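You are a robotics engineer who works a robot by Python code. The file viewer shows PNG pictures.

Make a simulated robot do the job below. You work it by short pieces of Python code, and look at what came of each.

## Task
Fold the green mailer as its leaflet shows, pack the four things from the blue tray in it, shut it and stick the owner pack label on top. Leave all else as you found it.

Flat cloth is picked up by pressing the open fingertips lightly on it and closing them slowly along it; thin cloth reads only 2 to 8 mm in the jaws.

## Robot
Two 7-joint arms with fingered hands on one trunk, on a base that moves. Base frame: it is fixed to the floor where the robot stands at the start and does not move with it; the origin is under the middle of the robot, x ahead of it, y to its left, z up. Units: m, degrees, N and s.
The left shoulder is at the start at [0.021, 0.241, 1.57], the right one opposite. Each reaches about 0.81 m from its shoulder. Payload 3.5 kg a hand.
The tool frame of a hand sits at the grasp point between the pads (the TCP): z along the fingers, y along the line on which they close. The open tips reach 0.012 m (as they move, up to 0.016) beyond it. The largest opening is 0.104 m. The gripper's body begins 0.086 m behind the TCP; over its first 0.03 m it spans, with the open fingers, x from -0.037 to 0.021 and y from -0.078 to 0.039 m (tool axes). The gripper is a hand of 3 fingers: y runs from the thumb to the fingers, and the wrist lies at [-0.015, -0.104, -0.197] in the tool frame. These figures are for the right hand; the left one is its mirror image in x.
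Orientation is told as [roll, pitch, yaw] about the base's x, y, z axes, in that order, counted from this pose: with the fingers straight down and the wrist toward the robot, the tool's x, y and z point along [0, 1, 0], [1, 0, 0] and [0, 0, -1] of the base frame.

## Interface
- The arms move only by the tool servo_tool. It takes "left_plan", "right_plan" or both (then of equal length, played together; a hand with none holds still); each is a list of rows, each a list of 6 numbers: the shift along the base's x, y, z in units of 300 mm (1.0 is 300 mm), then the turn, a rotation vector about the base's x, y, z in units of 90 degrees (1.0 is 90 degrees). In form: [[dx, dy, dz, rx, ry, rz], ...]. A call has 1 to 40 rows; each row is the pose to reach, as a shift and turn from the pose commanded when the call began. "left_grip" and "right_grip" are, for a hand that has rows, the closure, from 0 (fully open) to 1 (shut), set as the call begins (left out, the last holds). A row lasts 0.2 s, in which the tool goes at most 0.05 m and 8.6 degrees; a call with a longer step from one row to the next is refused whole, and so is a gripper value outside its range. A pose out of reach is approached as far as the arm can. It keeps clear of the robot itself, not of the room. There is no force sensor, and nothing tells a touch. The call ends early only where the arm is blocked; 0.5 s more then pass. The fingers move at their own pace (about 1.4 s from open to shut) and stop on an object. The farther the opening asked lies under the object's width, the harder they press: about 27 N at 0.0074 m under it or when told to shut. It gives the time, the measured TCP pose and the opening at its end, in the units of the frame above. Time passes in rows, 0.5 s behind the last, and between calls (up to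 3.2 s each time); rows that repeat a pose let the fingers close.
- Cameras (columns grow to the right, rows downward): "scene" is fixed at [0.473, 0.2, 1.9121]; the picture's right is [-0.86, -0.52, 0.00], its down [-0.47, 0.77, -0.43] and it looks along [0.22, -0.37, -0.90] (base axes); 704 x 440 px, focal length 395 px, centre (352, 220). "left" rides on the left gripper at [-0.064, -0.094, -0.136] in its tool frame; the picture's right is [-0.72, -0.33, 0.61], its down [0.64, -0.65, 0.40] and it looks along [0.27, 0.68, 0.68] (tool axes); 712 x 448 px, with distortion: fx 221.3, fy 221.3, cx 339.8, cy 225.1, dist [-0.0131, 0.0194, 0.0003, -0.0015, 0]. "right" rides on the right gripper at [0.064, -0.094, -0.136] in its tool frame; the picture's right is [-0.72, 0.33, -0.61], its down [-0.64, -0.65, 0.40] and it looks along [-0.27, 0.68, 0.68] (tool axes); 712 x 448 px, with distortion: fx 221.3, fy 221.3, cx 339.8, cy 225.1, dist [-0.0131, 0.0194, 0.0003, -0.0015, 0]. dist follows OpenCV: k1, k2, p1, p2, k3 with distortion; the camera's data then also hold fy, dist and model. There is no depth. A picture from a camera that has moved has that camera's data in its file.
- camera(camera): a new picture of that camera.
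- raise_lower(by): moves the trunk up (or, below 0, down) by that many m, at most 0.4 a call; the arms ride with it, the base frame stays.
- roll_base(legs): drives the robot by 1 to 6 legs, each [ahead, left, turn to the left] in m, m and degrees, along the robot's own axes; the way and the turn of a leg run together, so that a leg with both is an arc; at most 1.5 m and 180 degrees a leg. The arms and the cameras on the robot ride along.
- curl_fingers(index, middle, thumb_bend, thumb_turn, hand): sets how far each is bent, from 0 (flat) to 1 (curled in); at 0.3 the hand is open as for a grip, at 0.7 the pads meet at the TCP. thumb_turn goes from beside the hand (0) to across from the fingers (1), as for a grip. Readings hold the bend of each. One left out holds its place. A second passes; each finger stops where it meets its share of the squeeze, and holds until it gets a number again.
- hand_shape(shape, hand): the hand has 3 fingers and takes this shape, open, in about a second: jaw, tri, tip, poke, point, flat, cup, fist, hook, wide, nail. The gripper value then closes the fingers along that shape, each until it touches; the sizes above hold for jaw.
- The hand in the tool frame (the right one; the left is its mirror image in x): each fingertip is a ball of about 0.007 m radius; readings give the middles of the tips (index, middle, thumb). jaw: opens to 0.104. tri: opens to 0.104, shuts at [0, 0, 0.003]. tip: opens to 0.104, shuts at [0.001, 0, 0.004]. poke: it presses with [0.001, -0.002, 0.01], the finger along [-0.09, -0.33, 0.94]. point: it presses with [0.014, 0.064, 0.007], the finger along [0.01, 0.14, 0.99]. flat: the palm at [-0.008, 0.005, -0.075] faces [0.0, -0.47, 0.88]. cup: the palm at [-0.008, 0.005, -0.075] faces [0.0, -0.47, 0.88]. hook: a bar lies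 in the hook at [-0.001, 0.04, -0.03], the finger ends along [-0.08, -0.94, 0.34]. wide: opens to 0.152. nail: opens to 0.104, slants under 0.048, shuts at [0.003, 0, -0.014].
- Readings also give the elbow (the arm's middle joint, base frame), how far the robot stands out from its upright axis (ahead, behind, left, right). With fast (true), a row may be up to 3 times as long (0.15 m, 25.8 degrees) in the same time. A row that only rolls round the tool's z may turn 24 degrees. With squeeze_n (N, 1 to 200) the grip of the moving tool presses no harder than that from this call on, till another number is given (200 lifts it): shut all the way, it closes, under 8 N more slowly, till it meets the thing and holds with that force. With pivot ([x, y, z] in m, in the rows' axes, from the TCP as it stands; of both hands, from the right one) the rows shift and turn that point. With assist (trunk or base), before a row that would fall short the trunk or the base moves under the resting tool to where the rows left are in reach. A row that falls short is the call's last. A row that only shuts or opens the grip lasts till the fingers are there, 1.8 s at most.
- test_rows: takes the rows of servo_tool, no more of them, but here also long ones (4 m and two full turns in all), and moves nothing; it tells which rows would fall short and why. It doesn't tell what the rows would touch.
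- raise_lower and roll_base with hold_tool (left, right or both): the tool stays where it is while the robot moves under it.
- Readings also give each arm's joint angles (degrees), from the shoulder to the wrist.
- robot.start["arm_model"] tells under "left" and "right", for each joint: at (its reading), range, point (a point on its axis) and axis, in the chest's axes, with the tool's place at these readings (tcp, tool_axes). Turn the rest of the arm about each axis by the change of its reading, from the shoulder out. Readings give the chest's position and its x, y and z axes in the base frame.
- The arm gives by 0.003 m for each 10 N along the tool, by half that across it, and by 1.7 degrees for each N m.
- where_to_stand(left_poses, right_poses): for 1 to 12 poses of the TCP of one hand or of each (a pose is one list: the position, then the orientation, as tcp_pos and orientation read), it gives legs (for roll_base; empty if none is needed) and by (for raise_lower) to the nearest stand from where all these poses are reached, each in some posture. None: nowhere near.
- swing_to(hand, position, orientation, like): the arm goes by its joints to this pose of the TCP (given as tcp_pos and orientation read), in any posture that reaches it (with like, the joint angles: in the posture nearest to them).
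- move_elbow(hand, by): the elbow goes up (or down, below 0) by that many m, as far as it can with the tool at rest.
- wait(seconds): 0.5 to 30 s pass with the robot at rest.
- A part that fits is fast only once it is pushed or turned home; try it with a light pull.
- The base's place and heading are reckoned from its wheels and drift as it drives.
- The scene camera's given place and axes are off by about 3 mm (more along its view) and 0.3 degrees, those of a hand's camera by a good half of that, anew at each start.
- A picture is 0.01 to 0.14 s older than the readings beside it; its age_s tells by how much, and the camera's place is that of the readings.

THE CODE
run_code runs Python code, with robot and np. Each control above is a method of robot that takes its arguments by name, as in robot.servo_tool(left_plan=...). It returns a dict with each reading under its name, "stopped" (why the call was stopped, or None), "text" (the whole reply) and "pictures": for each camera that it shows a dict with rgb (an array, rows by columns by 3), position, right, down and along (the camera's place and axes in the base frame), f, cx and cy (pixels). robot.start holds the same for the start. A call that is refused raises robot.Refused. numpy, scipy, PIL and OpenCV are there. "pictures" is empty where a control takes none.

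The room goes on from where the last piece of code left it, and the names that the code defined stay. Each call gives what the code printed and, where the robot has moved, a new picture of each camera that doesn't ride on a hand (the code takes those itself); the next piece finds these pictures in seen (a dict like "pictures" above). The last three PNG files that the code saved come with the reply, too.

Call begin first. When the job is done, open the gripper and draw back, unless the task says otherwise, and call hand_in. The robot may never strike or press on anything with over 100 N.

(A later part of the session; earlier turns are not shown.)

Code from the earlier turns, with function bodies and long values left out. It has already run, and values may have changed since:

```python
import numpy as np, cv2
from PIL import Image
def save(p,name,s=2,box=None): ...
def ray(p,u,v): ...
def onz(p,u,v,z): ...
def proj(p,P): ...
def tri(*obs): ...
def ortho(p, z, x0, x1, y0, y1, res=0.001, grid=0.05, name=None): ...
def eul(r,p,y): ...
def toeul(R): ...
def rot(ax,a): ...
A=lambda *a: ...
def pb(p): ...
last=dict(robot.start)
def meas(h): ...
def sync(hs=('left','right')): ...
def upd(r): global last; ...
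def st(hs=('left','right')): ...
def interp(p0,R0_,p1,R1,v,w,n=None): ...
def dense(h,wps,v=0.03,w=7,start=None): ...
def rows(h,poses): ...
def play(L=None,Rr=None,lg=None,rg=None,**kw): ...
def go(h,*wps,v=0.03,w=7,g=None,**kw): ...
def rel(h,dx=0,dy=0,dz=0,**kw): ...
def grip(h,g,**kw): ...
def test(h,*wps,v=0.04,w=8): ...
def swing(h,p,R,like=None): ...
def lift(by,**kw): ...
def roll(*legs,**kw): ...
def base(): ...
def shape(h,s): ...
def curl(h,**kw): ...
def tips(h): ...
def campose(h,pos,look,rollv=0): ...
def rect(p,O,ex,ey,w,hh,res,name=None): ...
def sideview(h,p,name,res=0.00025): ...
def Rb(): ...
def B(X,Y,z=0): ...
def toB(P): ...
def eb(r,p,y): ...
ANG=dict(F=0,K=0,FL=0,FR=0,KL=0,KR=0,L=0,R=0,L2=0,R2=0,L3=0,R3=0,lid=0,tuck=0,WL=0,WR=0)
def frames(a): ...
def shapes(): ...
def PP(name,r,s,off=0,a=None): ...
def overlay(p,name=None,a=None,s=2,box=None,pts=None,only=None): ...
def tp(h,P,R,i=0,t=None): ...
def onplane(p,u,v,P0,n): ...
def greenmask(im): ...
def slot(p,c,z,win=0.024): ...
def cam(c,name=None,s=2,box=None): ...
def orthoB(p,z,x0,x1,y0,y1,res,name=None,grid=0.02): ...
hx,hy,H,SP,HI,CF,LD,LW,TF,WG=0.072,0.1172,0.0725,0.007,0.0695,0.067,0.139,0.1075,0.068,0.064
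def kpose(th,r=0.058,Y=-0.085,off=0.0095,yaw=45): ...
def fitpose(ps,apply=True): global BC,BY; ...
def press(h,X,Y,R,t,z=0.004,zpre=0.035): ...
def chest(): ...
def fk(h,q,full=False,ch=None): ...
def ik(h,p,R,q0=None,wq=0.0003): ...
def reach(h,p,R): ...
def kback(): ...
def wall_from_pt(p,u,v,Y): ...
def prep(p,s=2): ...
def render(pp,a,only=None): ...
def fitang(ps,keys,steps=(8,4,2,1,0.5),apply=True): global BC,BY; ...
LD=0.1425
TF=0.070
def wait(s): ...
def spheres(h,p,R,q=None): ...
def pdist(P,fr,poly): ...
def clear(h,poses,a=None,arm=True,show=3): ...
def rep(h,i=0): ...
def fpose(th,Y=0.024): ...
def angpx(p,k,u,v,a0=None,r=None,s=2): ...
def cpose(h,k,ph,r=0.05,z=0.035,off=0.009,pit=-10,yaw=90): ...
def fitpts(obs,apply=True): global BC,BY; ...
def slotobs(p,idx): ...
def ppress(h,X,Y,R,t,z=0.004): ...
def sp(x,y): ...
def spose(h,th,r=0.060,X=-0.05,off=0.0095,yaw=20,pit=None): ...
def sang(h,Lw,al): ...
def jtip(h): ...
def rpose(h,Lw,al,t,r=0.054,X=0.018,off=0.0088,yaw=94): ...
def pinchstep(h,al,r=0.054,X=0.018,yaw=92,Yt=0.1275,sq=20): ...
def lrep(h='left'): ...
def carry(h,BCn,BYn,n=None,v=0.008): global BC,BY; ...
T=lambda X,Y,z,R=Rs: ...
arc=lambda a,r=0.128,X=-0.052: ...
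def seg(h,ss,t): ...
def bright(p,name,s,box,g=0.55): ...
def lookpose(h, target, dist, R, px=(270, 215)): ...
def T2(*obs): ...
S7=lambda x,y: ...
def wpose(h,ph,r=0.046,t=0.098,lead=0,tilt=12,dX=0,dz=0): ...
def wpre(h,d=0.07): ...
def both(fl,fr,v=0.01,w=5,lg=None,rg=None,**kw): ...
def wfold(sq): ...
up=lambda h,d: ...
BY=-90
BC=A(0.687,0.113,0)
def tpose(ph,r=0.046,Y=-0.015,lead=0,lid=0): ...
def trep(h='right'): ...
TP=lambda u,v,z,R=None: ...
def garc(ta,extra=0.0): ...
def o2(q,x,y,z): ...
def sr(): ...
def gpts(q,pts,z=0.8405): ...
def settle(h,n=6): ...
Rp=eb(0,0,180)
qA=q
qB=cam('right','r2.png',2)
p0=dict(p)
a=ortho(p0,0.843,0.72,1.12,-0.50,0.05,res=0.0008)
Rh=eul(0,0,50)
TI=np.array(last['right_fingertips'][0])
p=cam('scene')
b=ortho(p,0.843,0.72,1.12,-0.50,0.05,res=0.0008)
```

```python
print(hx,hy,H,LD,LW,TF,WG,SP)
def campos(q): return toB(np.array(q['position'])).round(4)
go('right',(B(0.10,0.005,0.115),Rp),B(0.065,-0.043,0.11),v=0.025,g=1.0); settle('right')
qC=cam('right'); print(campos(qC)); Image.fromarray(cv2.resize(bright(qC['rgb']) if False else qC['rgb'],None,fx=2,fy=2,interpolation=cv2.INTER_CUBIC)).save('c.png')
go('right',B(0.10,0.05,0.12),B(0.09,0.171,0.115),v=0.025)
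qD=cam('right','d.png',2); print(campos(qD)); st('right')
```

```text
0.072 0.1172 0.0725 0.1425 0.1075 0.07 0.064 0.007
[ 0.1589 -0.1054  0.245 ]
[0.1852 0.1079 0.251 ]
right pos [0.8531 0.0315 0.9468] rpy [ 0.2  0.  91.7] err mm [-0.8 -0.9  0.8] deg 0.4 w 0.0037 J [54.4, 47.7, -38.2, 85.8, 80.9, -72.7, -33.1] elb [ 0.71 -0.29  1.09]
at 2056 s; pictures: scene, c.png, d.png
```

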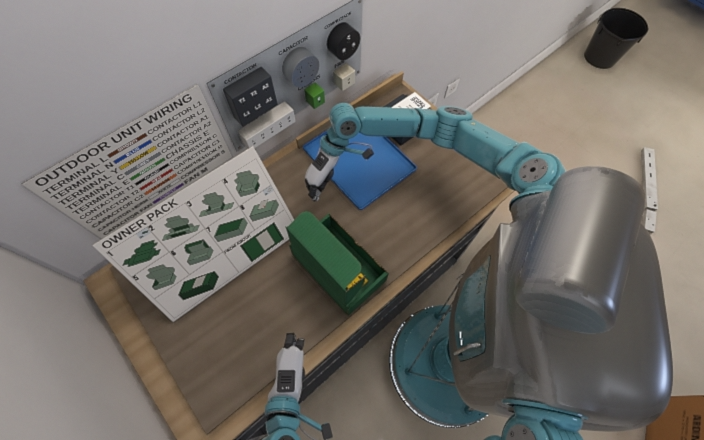

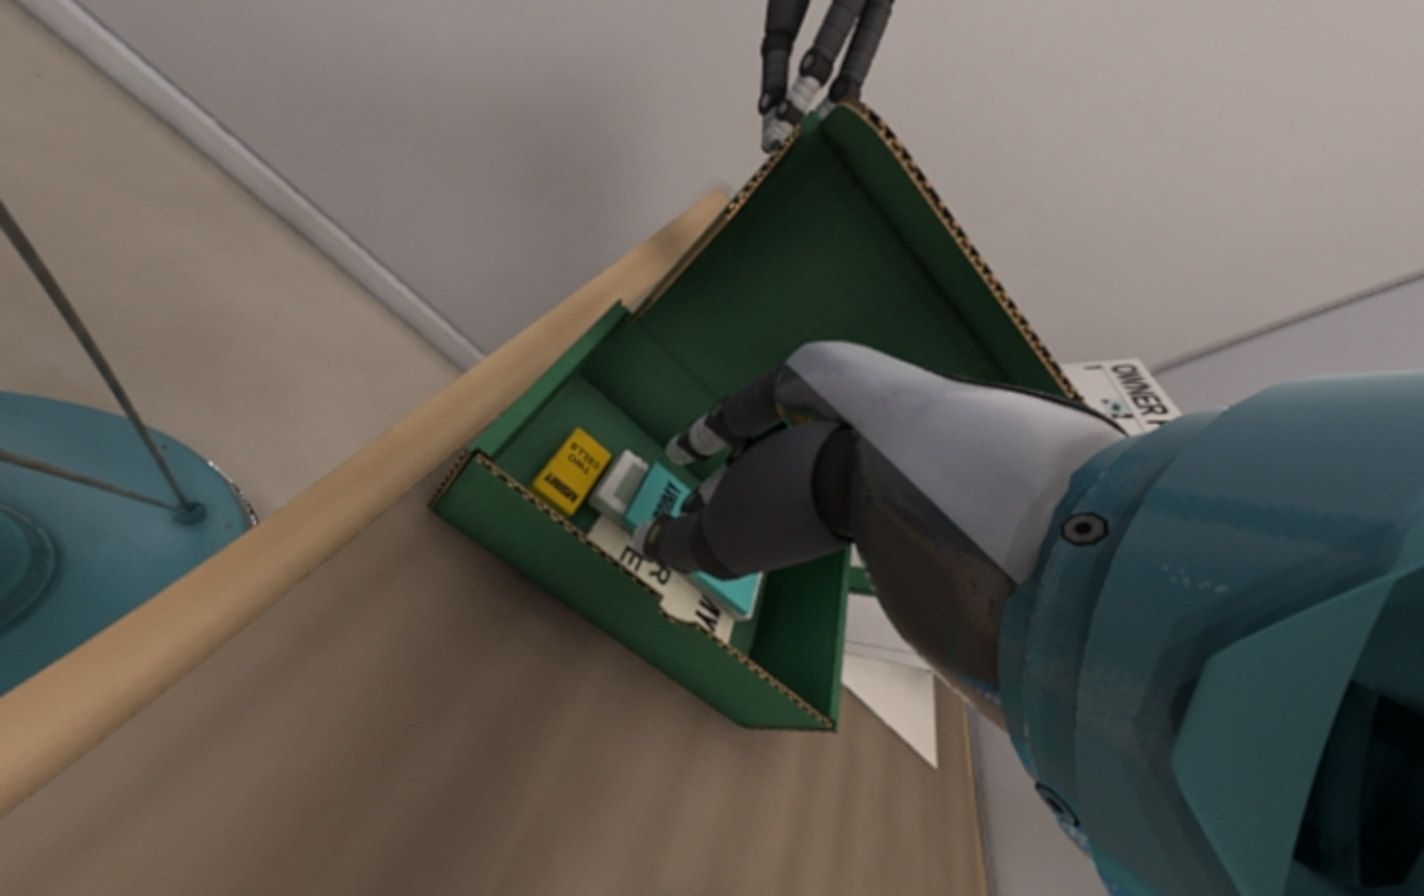

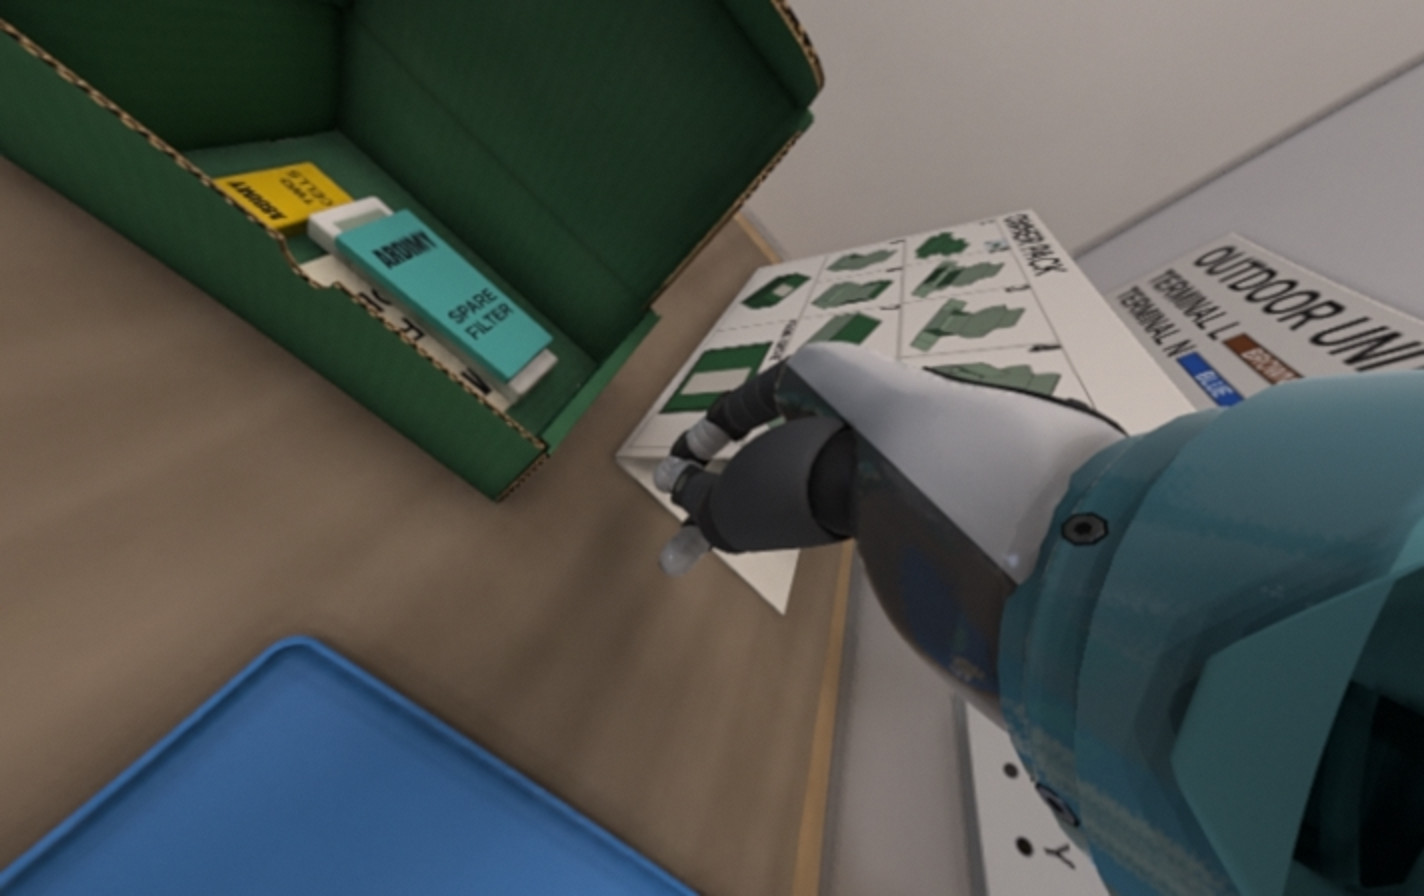

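```python
grip('right',0.0); print(settle('right',8))
def zoom(q,box,s=6,g=0.6):
    im=q['rgb'][box[1]:box[3],box[0]:box[2]].astype(np.float32)/255
    return (cv2.resize(im**g,None,fx=s,fy=s,interpolation=cv2.INTER_CUBIC).clip(0,1)*255).astype(np.uint8)
Image.fromarray(np.hstack([zoom(qC,(295,40,435,190),5),zoom(qD,(295,30,435,180),5)])).save('m.png')
print('front wall near top',toB(T2((qC,476,455),(qB,478,319),(qA,424,424))[0]), 'far top',toB(T2((qC,830,726),(qD,546,449),(qA,806,715))[0]))
print('front bottom near',toB(T2((qC,431,506),(qB,435,390),(qA,388,486))[0]),'far',toB(T2((qC,745,727),(qD,498,500),(qA,720,716))[0]))
print('back near top',toB(T2((qC,622,301),(qB,607,224),(qA,592,279))[0]))
print('lid near corner',toB(T2((qC,812,114),(qB,770,22))[0]))
```

```text
[[0.0064, 0.0572, 0.0031], [-0.0112, 0.0593, 0.0039], [-0.0001, -0.0598, 0.001]]
front wall near top [ 0.06467411 -0.1155222   0.0733    ] far top [0.0635044  0.11706851 0.0703    ]
front bottom near [ 0.06511561 -0.1180332   0.0037    ] far [0.06442984 0.1181472  0.0026    ]
back near top [-0.08033115 -0.11833734  0.0719    ]
lid near corner [-0.07416658 -0.1070782   0.2115    ]
at 2059 s; pictures: scene, m.png
```

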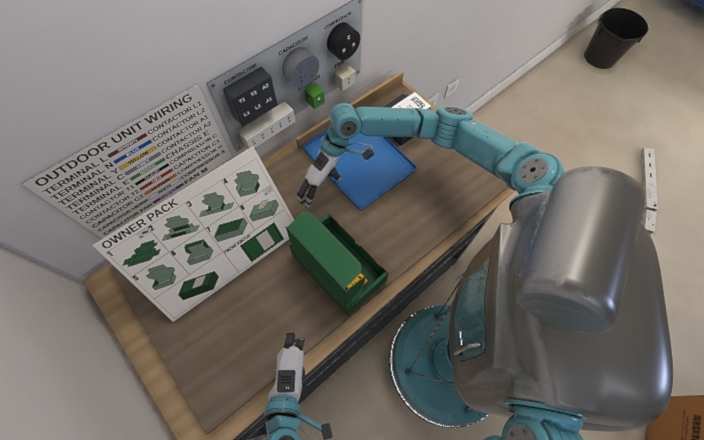

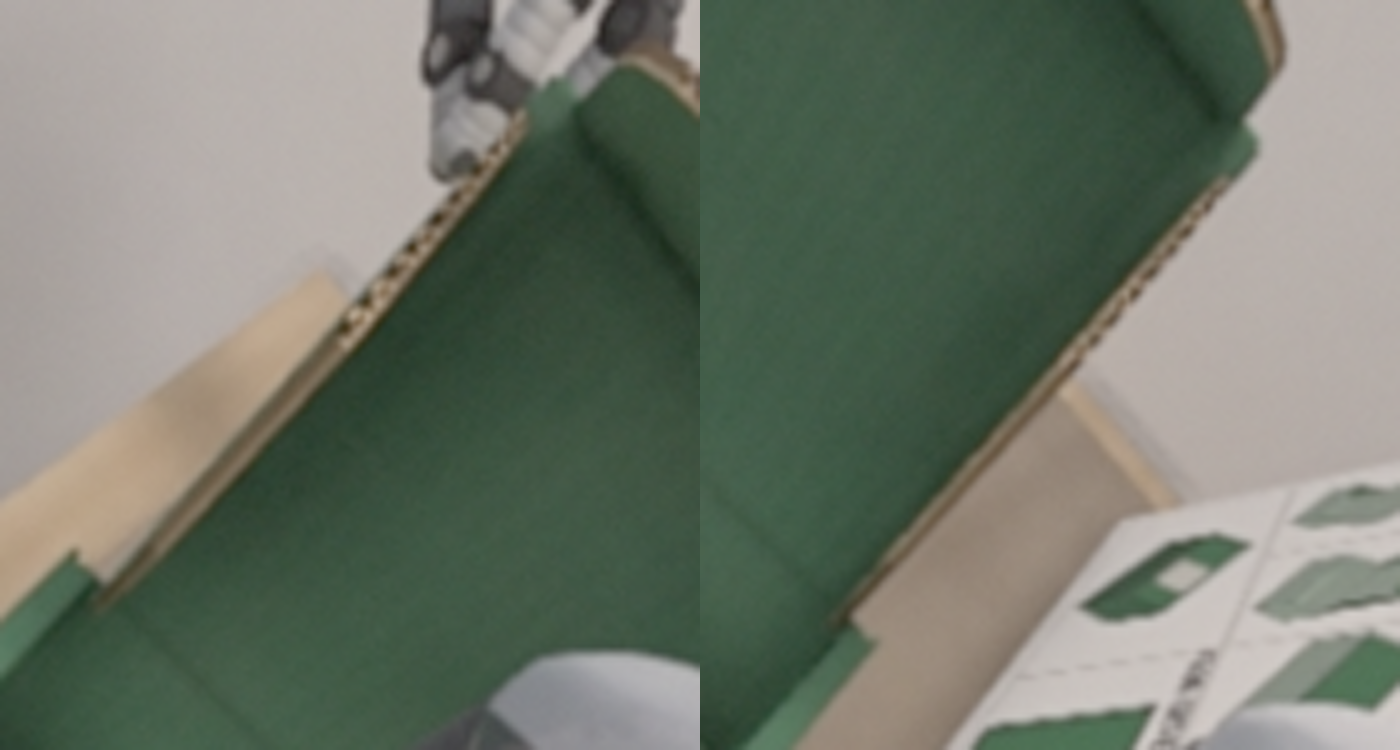

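```python
BC=BC+Rb()@A(-0.008,0,0); ANG.update(lid=2,tuck=76,WL=91,WR=92)
go('right',B(0.14,0.10,0.14),(A(0.76,-0.14,0.99),eul(0,-15,70)),v=0.035); st()
print(test('left',A(0.51,0.37,1.03)))
go('left',A(0.51,0.37,1.03),v=0.02); st('left')
roll([0.058,0.142,0],[0,0,-32]); base(); st()
p=cam('scene'); overlay(p,'s.png',s=4,box=(230,170,480,380))
```

```text
left pos [0.562  0.3357 1.0001] rpy [ -0.4 -35.3 -40.1] err mm [ 0.6 -0.5 -0.3] deg 0.2 w 0.0 J [36.4, 32.8, -16.0, 93.8, 100.7, -72.0, -57.1] elb [0.18 0.37 1.01]
right pos [ 0.7615 -0.1377  0.9889] rpy [  0.1 -15.2  70.1] err mm [ 1.5  2.3 -1.1] deg 0.3 w 0.1015 J [41.6, 110.6, -63.1, 130.9, 123.2, -9.2, -41.1] elb [ 0.59 -0.48  1.29]
every row is in reach
left fingertips at the last pose, as now bent (base frame): [[0.596, 0.189, 1.028], [0.609, 0.2, 1.028], [0.598, 0.199, 1.025]]
left pos [0.5104 0.37   1.0299] rpy [ -0.2 -35.4 -40.2] err mm [ 0.4  0.  -0.1] deg 0.0 w 0.0 J [33.9, 40.0, -8.8, 96.5, 107.7, -77.2, -56.6] elb [0.14 0.38 1.03]
robot (bench) [0.212 0.069] 4.9 chest [0.253 0.073 1.223] [[0.9677, -0.2249, -0.1142], [0.2263, 0.9741, -0.0003], [0.1113, -0.0256, 0.9935]] [-0.317, 0.437]
left pos [0.6723 0.3053 1.0306] rpy [ -0.2 -35.3 -72.7] err mm [0. 0. 0.] deg 0.0 w 0.0 J [34.0, 40.0, -8.9, 96.4, 107.6, -77.2, -56.6] elb [0.37 0.51 1.03]
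right pos [ 0.6112 -0.2575  0.99  ] rpy [  0.1 -15.1  37.7] err mm [0. 0. 0.] deg 0.0 w 0.1015 J [41.2, 110.5, -62.7, 130.8, 123.0, -9.4, -40.8] elb [ 0.28 -0.46  1.3 ]
at 2065 s; pictures: scene, s.png
```

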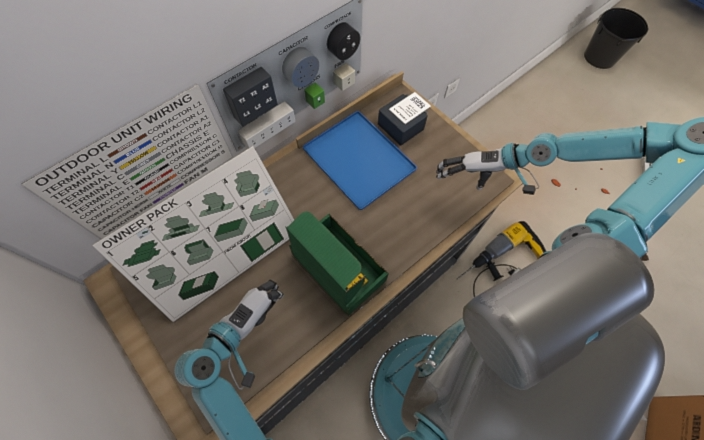

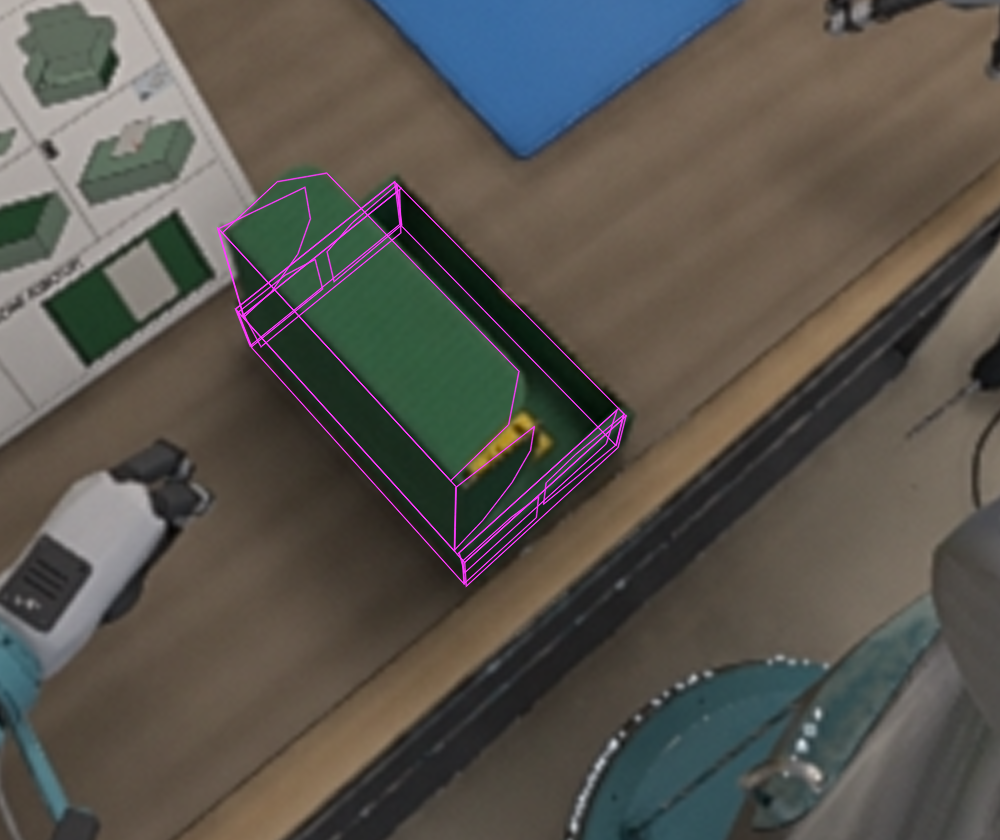

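```python
RL45=eb(0,-45,35); TJL=A(0.0025,0.007,0.004)
pl=tp('left',B(-0.125,0,0.175),RL45,t=TJL); pr=(B(0.17,0.0,0.13),eb(0,-25,170))
print(test('left',pl)); print(test('right',pr)); clear('left',[pl]); clear('right',[pr])
both([pl],[pr],v=0.025,w=6,rg=1.0); st(); print(last['left_fingertips'],last['right_fingertips'])
ql=cam('left'); qr=cam('right'); overlay(ql,'l.png',s=2); overlay(qr,'r.png',s=2)
```

```text
every row is in reach
left fingertips at the last pose, as now bent (base frame): [[0.713, 0.032, 1.003], [0.729, 0.04, 1.002], [0.718, 0.041, 0.999]]
every row is in reach
right fingertips at the last pose, as now bent (base frame): [[0.657, -0.2, 0.982], [0.673, -0.206, 0.981], [0.614, -0.299, 0.934]]
left reach 0.361 [(('knuck', 'lid'), 0.087, 0), (('knuck', 'tuck'), 0.087, 0), (('palm2', 'lid'), 0.106, 0)] [ 13.  31.  -2. 115.  91. -54. -48.]
right reach 0.404 [(('knuck', 'F'), 0.164, 0), (('knuck', 'tuck'), 0.168, 0), (('palm2', 'F'), 0.182, 0)] [ 59.  60. -65. 104. 121. -42. -61.]
left pos [0.6721 0.2562 1.0022] rpy [ -0.  -45.1 -53.9] err mm [ 1.   0.1 -1.7] deg 0.3 w 0.0 J [13.7, 33.4, -4.4, 114.2, 93.3, -51.0, -49.4] elb [0.3  0.48 0.97]
right pos [ 0.6854 -0.0455  0.96  ] rpy [ -0.1 -24.8  81.5] err mm [ 0.7 -1.8 -1. ] deg 0.3 w 0.032 J [49.0, 56.0, -51.0, 103.2, 113.2, -48.4, -57.0] elb [ 0.45 -0.39  1.1 ]
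[[-0.0055, 0.0029, 0.0042], [0.0114, 0.0007, 0.0032], [0.0011, -0.0045, 0.002]] [[0.0061, 0.0177, 0.0042], [-0.0112, 0.0246, 0.0044], [-0.0002, -0.0247, 0.0024]]
at 2067 s; pictures: scene, l.png, r.png
```

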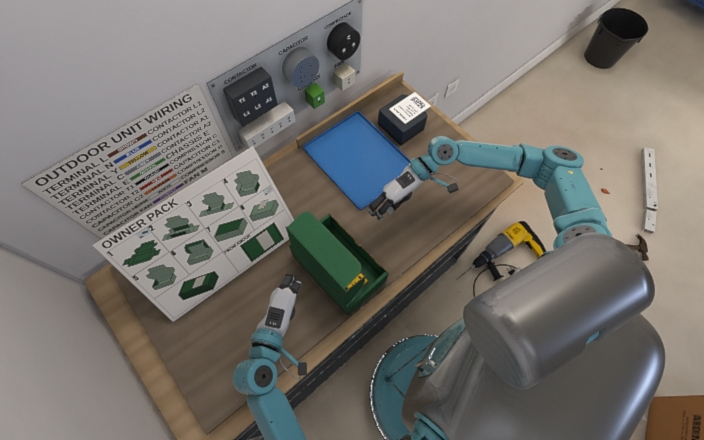

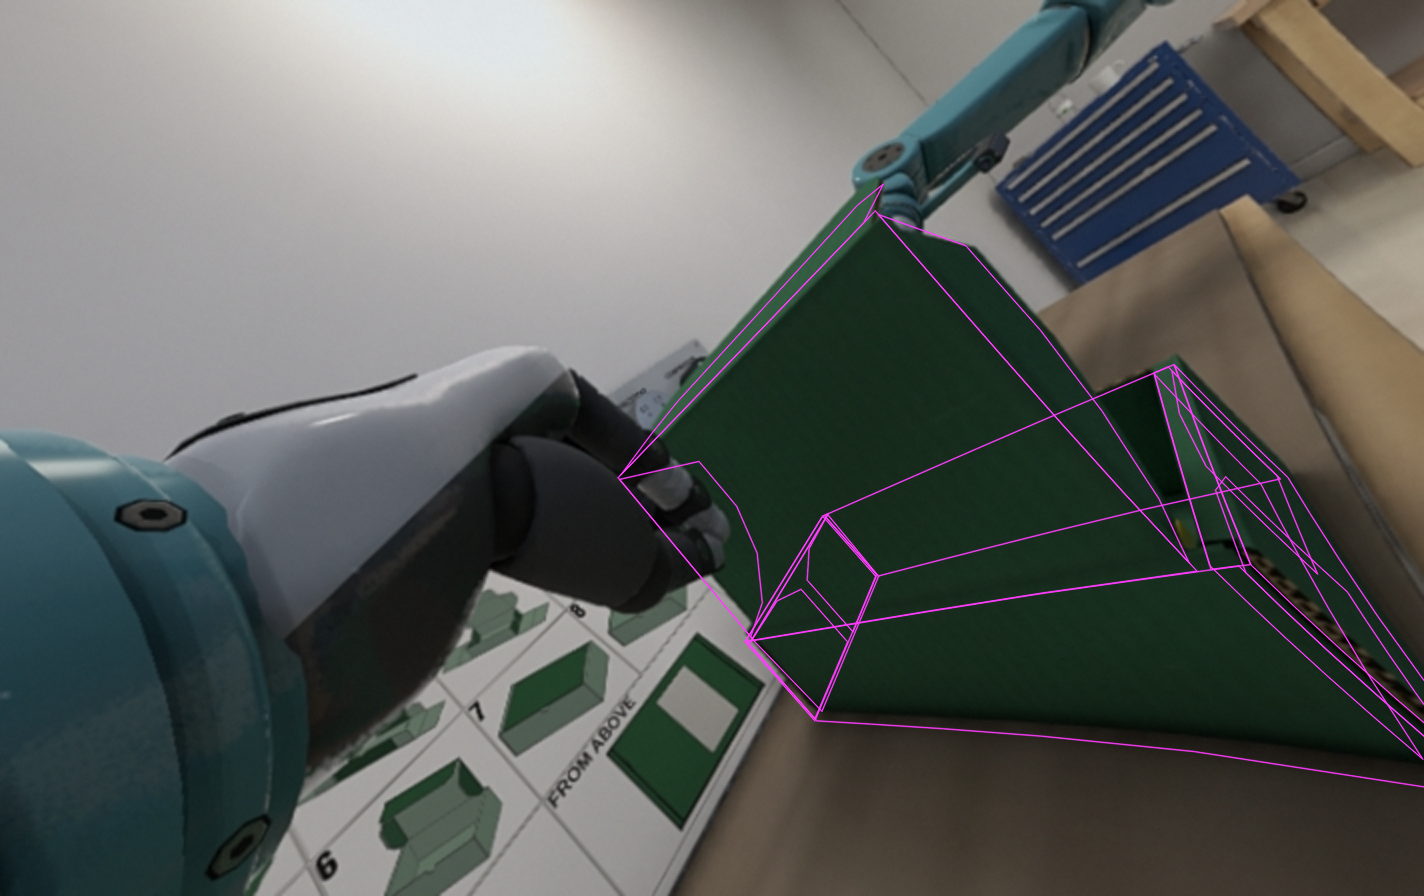

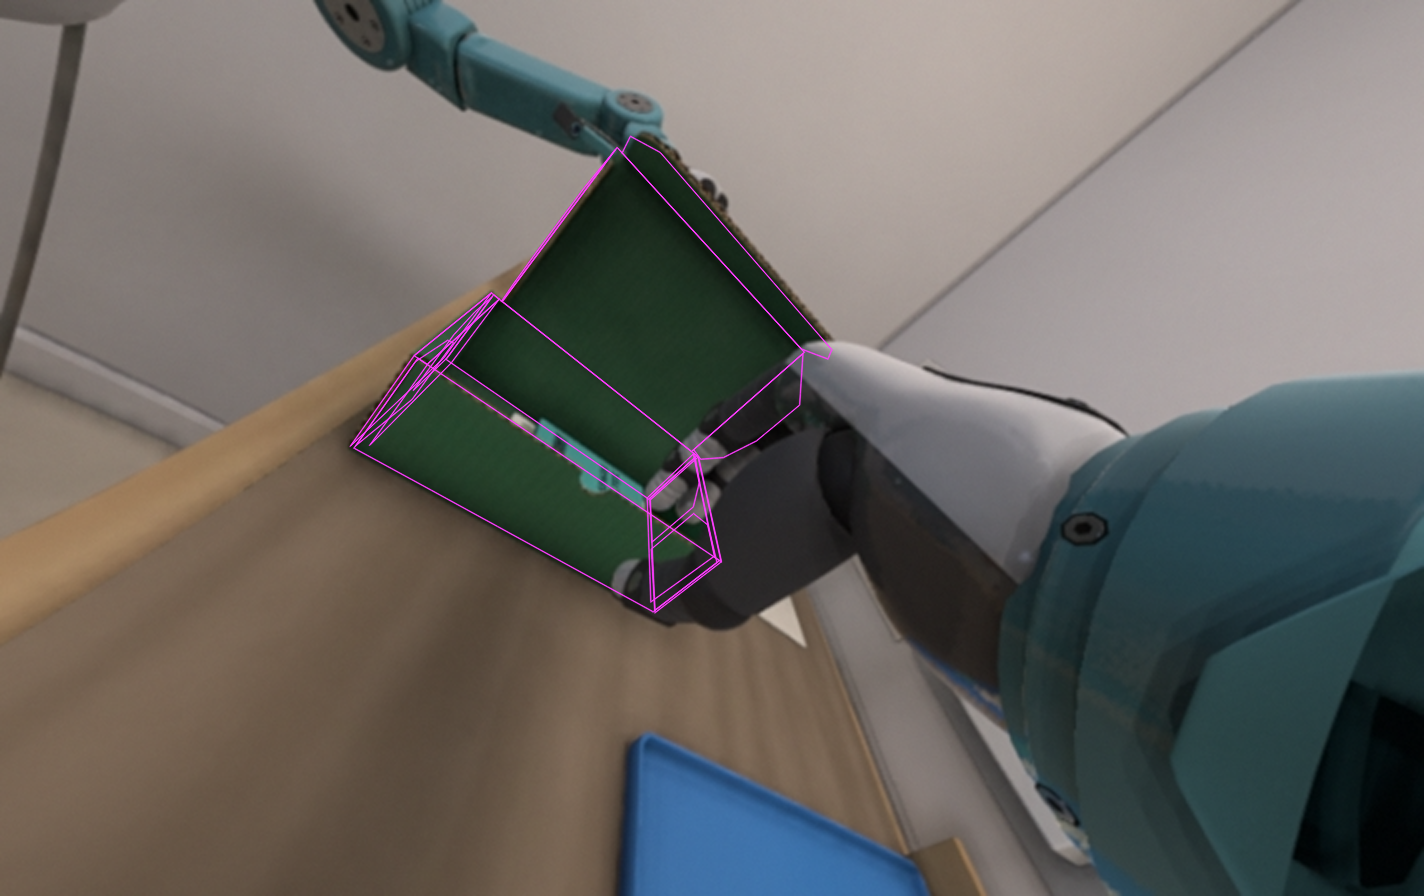

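```python
BC=BC+Rb()@A(0.002,0,0); ANG['tuck']=72; TJL=A(0.003,0.002,0.004)
def lpose(lam,t=None,off=0.0095,Y=0.0):
    t=np.interp(lam,[0,30,90],[0.118,0.103,0.098]) if t is None else t
    return tp('left',PP('lid',t,Y,-off,dict(lid=lam)),eb(0,np.interp(lam,[0,20,90],[-45,-45,-20]),35),t=TJL)
lams=[0,20,40,55,65,75,90]
for l in lams: clear('left',[lpose(l)],a=dict(lid=l))
print(test('left',*[lpose(l) for l in lams]))
go('left',lpose(-5),v=0.012); go('left',*[lpose(l) for l in range(-3,20,2)],v=0.006); st('left')
ANG['lid']=19
ql=cam('left'); qr=cam('right'); overlay(ql,'l.png',s=2); overlay(qr,'r.png',s=3,box=(150,40,450,330))
```

```text
left reach 0.342 [(('knuck', 'tuck'), 0.052, 0), (('knuck', 'lid'), 0.052, 0), (('palm2', 'lid'), 0.063, 0)] [ 18.  29. -10. 120.  80. -50. -37.]
left reach 0.342 [(('knuck', 'tuck'), 0.058, 0), (('knuck', 'lid'), 0.058, 0), (('palm2', 'lid'), 0.072, 0)] [ 18.  23. -14. 120.  72. -50. -35.]
left reach 0.344 [(('knuck', 'lid'), 0.068, 0), (('knuck', 'tuck'), 0.068, 0), (('palm2', 'lid'), 0.08, 0)] [ 20.  18. -18. 119.  59. -57. -28.]
left reach 0.35 [(('knuck', 'lid'), 0.075, 0), (('knuck', 'tuck'), 0.076, 0), (('palm2', 'lid'), 0.084, 0)] [ 22.  14. -21. 118.  52. -61. -25.]
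left reach 0.357 [(('knuck', 'lid'), 0.078, 0), (('knuck', 'tuck'), 0.081, 0), (('palm2', 'lid'), 0.084, 0)] [ 23.  12. -24. 116.  48. -64. -23.]
left reach 0.365 [(('knuck', 'lid'), 0.08, 0), (('palm2', 'lid'), 0.083, 0), (('knuck', 'tuck'), 0.087, 0)] [ 24.  11. -25. 114.  44. -66. -22.]
left reach 0.379 [(('palm2', 'lid'), 0.079, 0), (('knuck', 'lid'), 0.079, 0), (('palm', 'lid'), 0.086, 0)] [ 25.  10. -28. 110.  41. -68. -21.]
every row is in reach
left fingertips at the last pose, as now bent (base frame): [[0.671, -0.118, 0.914], [0.686, -0.111, 0.915], [0.675, -0.108, 0.914]]
left pos [0.6752 0.1737 1.0137] rpy [  0.  -45.  -53.6] err mm [0.5 2.1 1.6] deg 0.1 w 0.0 J [18.6, 27.0, -16.1, 119.7, 73.7, -46.3, -34.1] elb [0.32 0.45 0.96]
at 2072 s; pictures: scene, l.png, r.png
```

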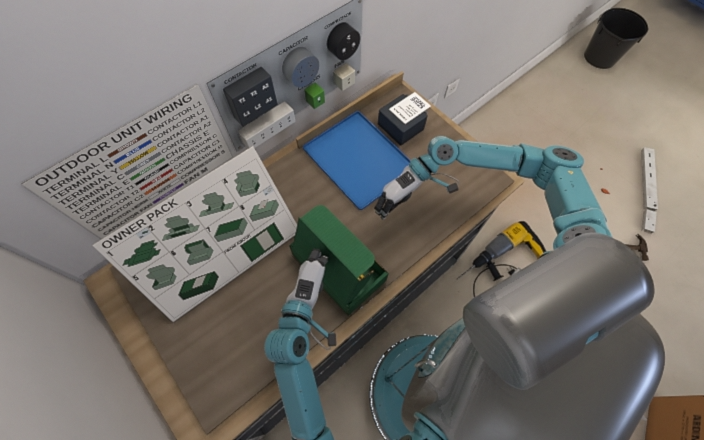

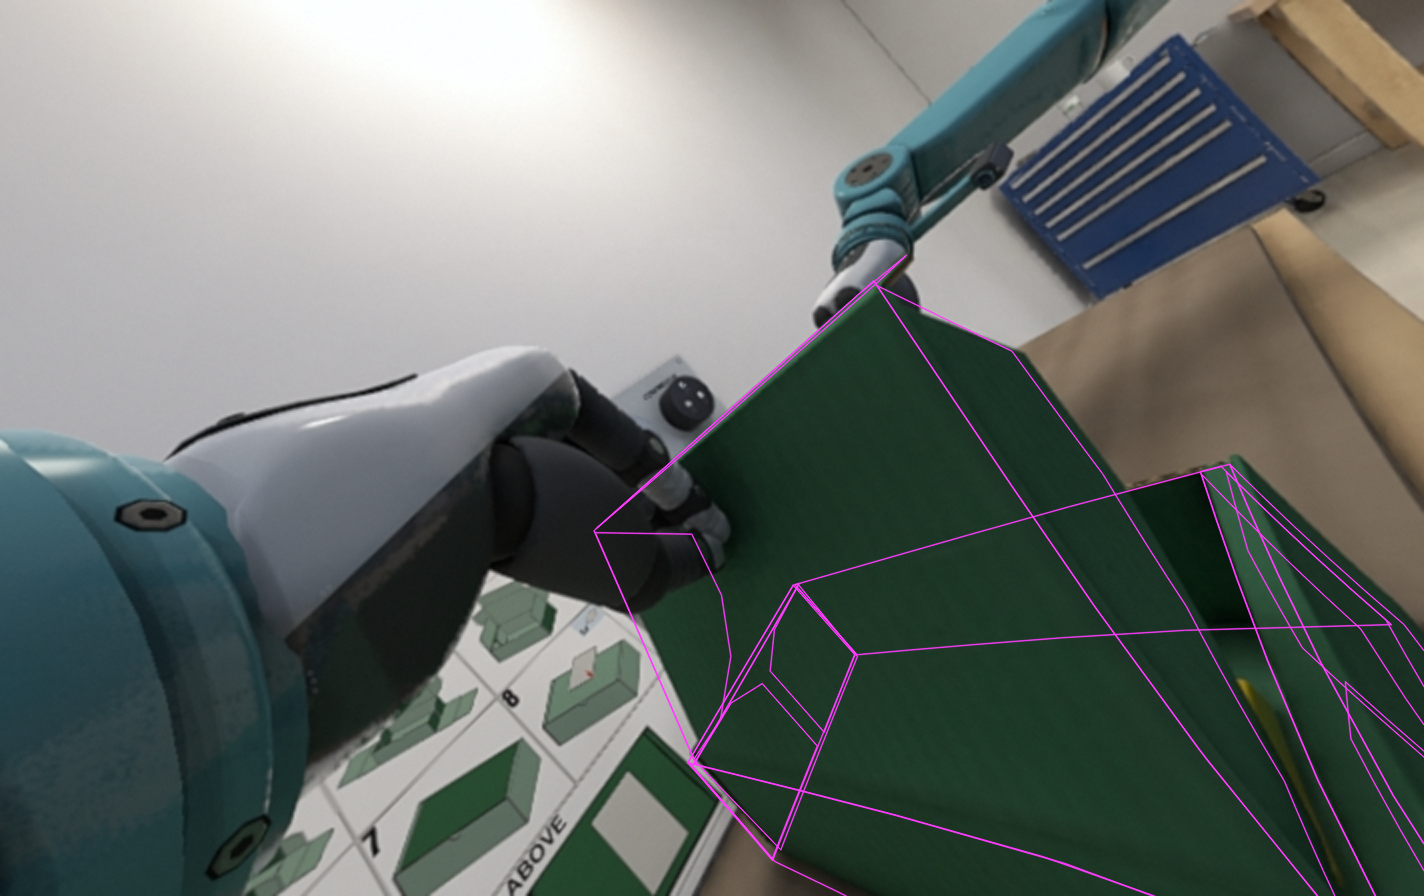

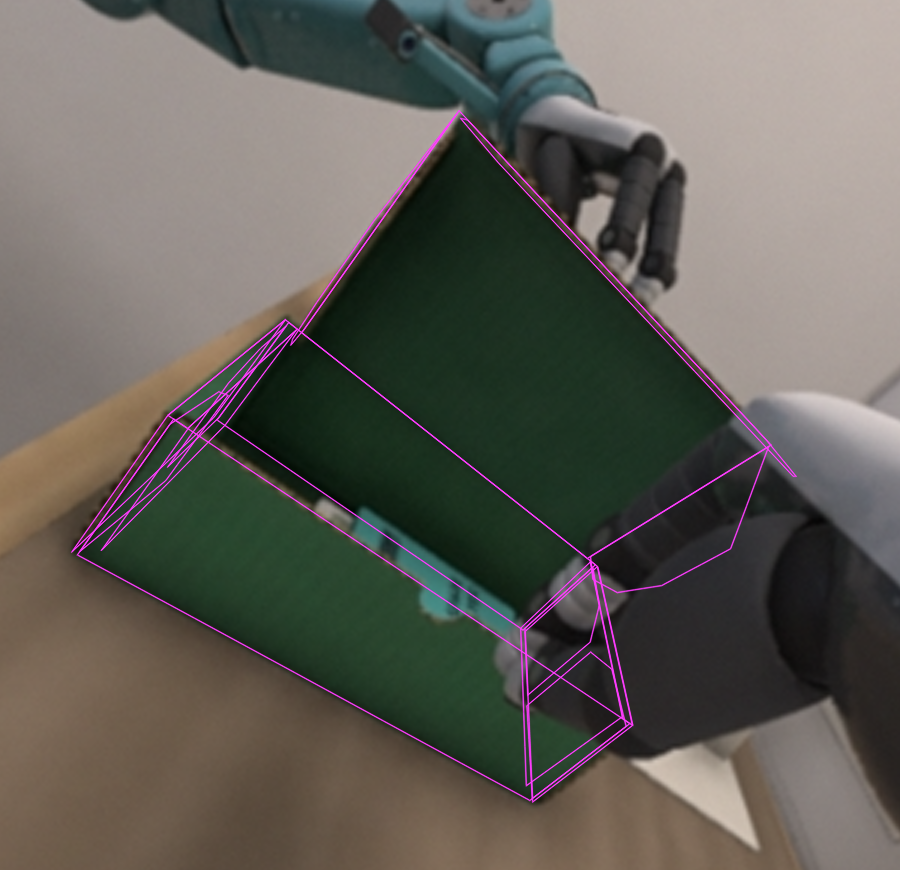

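```python
pr=(B(0.15,0.13,0.11),eb(0,-25,175)); print(reach('right',*pr))
go('right',pr,v=0.03)
go('left',*[lpose(l) for l in range(21,40,2)],v=0.006); st('left')
ANG['lid']=39
ql=cam('left'); qr=cam('right'); Image.fromarray(zoom(ql,(300,100,712,448),3)).save('l.png'); Image.fromarray(zoom(qr,(100,0,450,300),3)).save('r.png'); overlay(qr,'r2.png',s=3,box=(100,0,450,300))
```

```text
0.547
left pos [0.6757 0.1425 0.9933] rpy [ -0.5 -38.2 -53.4] err mm [0.1 1.6 1. ] deg 0.4 w 0.0 J [22.5, 23.3, -22.2, 119.3, 60.9, -51.5, -24.4] elb [0.35 0.43 0.96]
at 2076 s; pictures: scene, l.png, r.png, r2.png
```

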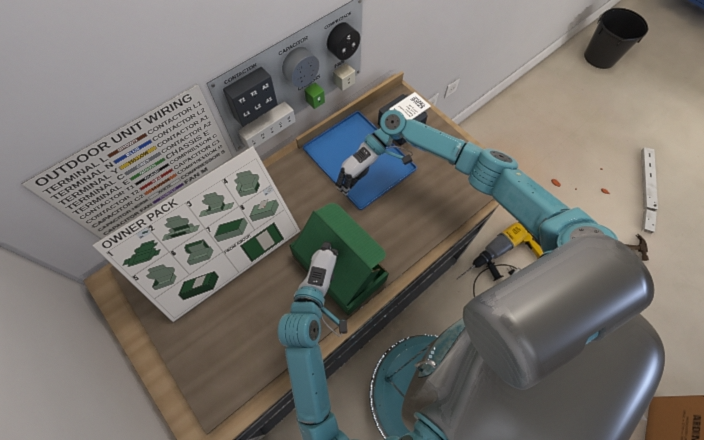

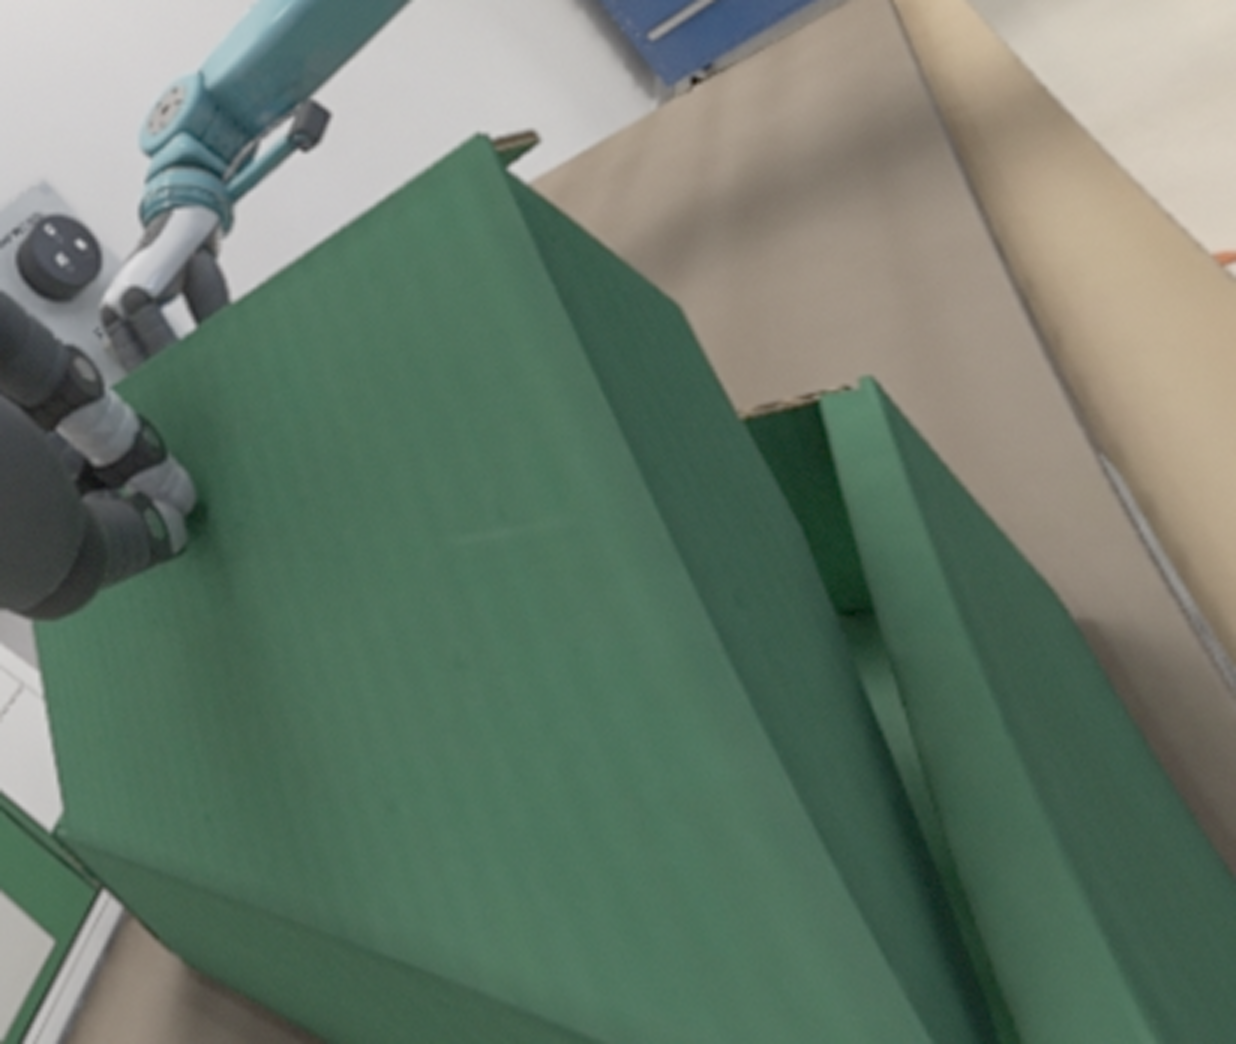

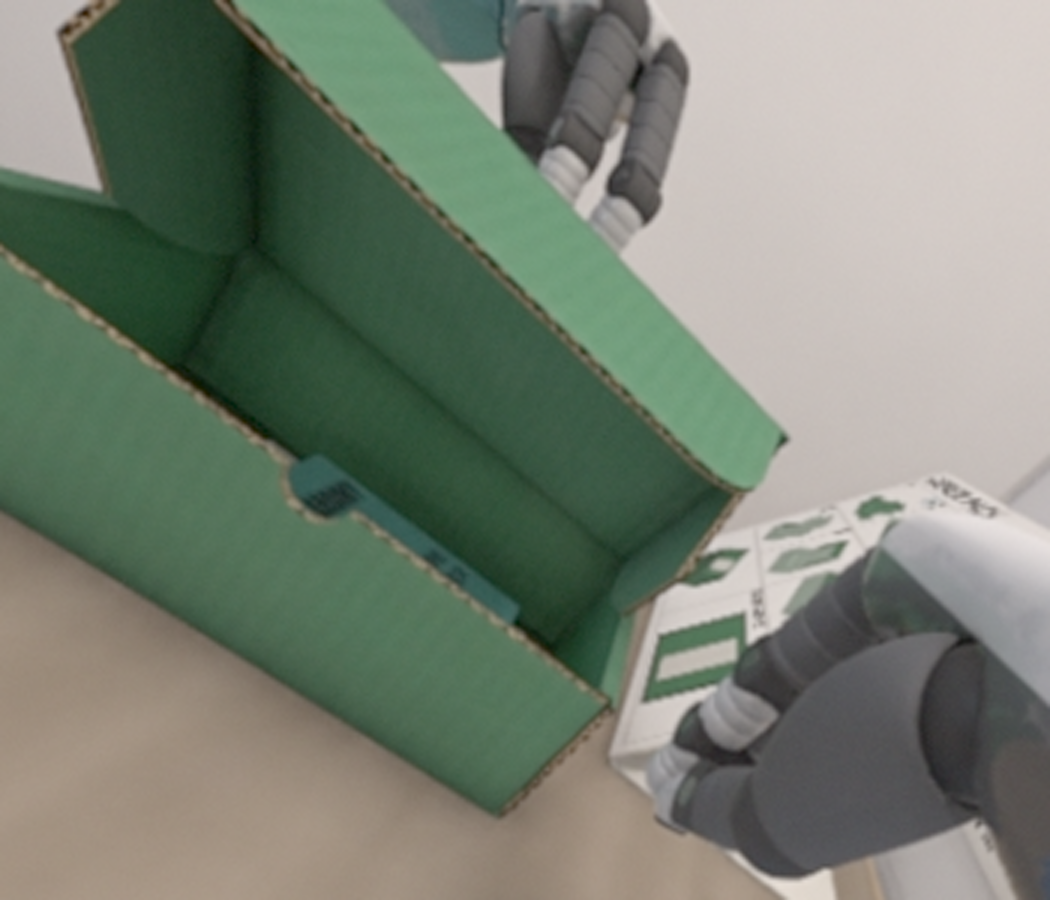

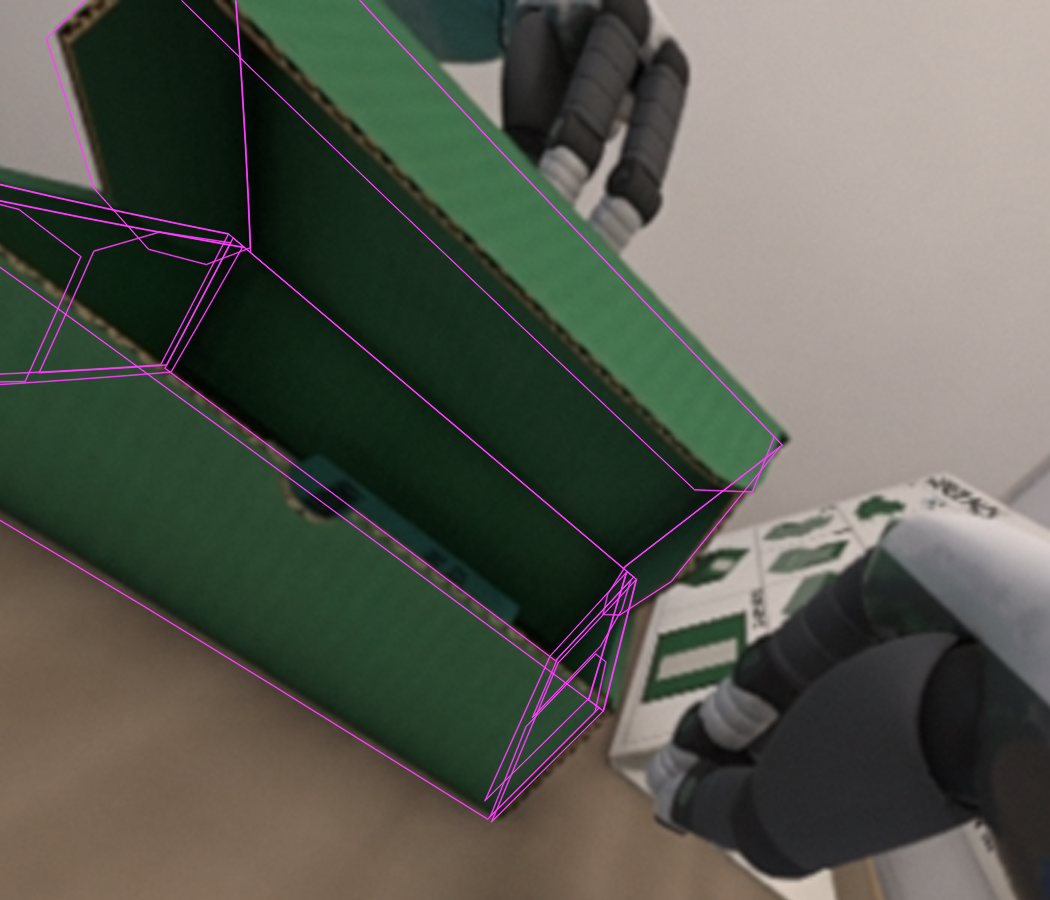

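```python
BC=BC+Rb()@A(-0.001,0.002,0); ANG['tuck']=69
print(last['right_fingertips']); TJR=jtip('right')
def rpose(lam,tau,r=0.046,off=0.0095,Y=0.0):
    return tp('right',PP('tuck',r,Y,-off,dict(lid=lam,tuck=tau)),eb(0,np.interp(lam+tau,[120,175],[-28,-48]),180),t=TJR)
for l,t_,r_ in [(54,69,.046),(54,90,.046),(54,115,.046),(60,116,.04),(67,114,.035)]: clear('right',[rpose(l,t_,r_)],a=dict(lid=l,tuck=t_))
print(test('right',B(0.19,0.0,0.17),rpose(54,69,off=0.04),rpose(54,90),rpose(54,115),rpose(67,114,.035)))
go('right',B(0.19,0.02,0.16),v=0.03)
go('left',*[lpose(l) for l in list(range(41,55,2))+[54]],v=0.006); ANG['lid']=53
go('right',rpose(53,69,off=0.035),v=0.02); st()
ql=cam('left'); qr=cam('right'); overlay(ql,'l.png',s=2); overlay(qr,'r.png',s=2)
```

```text
[[0.0076, 0.0025, 0.0037], [-0.0081, -0.0009, 0.0023], [0.0007, -0.0021, 0.002]]
right reach 0.431 [(('knuck', 'tuck'), 0.077, 0), (('knuck', 'lid'), 0.08, 0), (('palm2', 'tuck'), 0.089, 0)] [ 54.  42. -53.  96. 113. -54. -60.]
right reach 0.444 [(('knuck', 'tuck'), 0.069, 0), (('knuck', 'lid'), 0.069, 0), (('palm2', 'tuck'), 0.087, 0)] [ 47.  40. -49.  92. 120. -53. -71.]
right reach 0.463 [(('knuck', 'tuck'), 0.056, 0), (('knuck', 'lid'), 0.056, 0), (('palm2', 'tuck'), 0.077, 0)] [ 41.  34. -44.  86. 126. -55. -82.]
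right reach 0.471 [(('knuck', 'lid'), 0.055, 0), (('knuck', 'tuck'), 0.055, 0), (('palm2', 'lid'), 0.074, 0)] [ 39.  33. -42.  84. 128. -57. -86.]
right reach 0.476 [(('knuck', 'lid'), 0.054, 0), (('knuck', 'tuck'), 0.054, 0), (('palm2', 'lid'), 0.072, 0)] [ 38.  32. -41.  82. 128. -58. -88.]
every row is in reach
right fingertips at the last pose, as now bent (base frame): [[0.663, -0.15, 0.925], [0.676, -0.158, 0.924], [0.668, -0.157, 0.923]]
left pos [0.6788 0.1215 0.9739] rpy [ -0.1 -33.  -53.8] err mm [ 0.7 -1.1 -0.4] deg 0.3 w 0.0 J [25.1, 20.4, -26.4, 117.2, 53.9, -55.3, -20.5] elb [0.36 0.41 0.96]
right pos [0.685  0.0259 0.9953] rpy [ -0.1 -28.8  91.4] err mm [ 0.1  2.  -3. ] deg 0.1 w 0.0 J [56.4, 43.8, -52.5, 97.4, 114.4, -55.5, -57.7] elb [ 0.5  -0.34  1.08]
at 2081 s; pictures: scene, l.png, r.png
```

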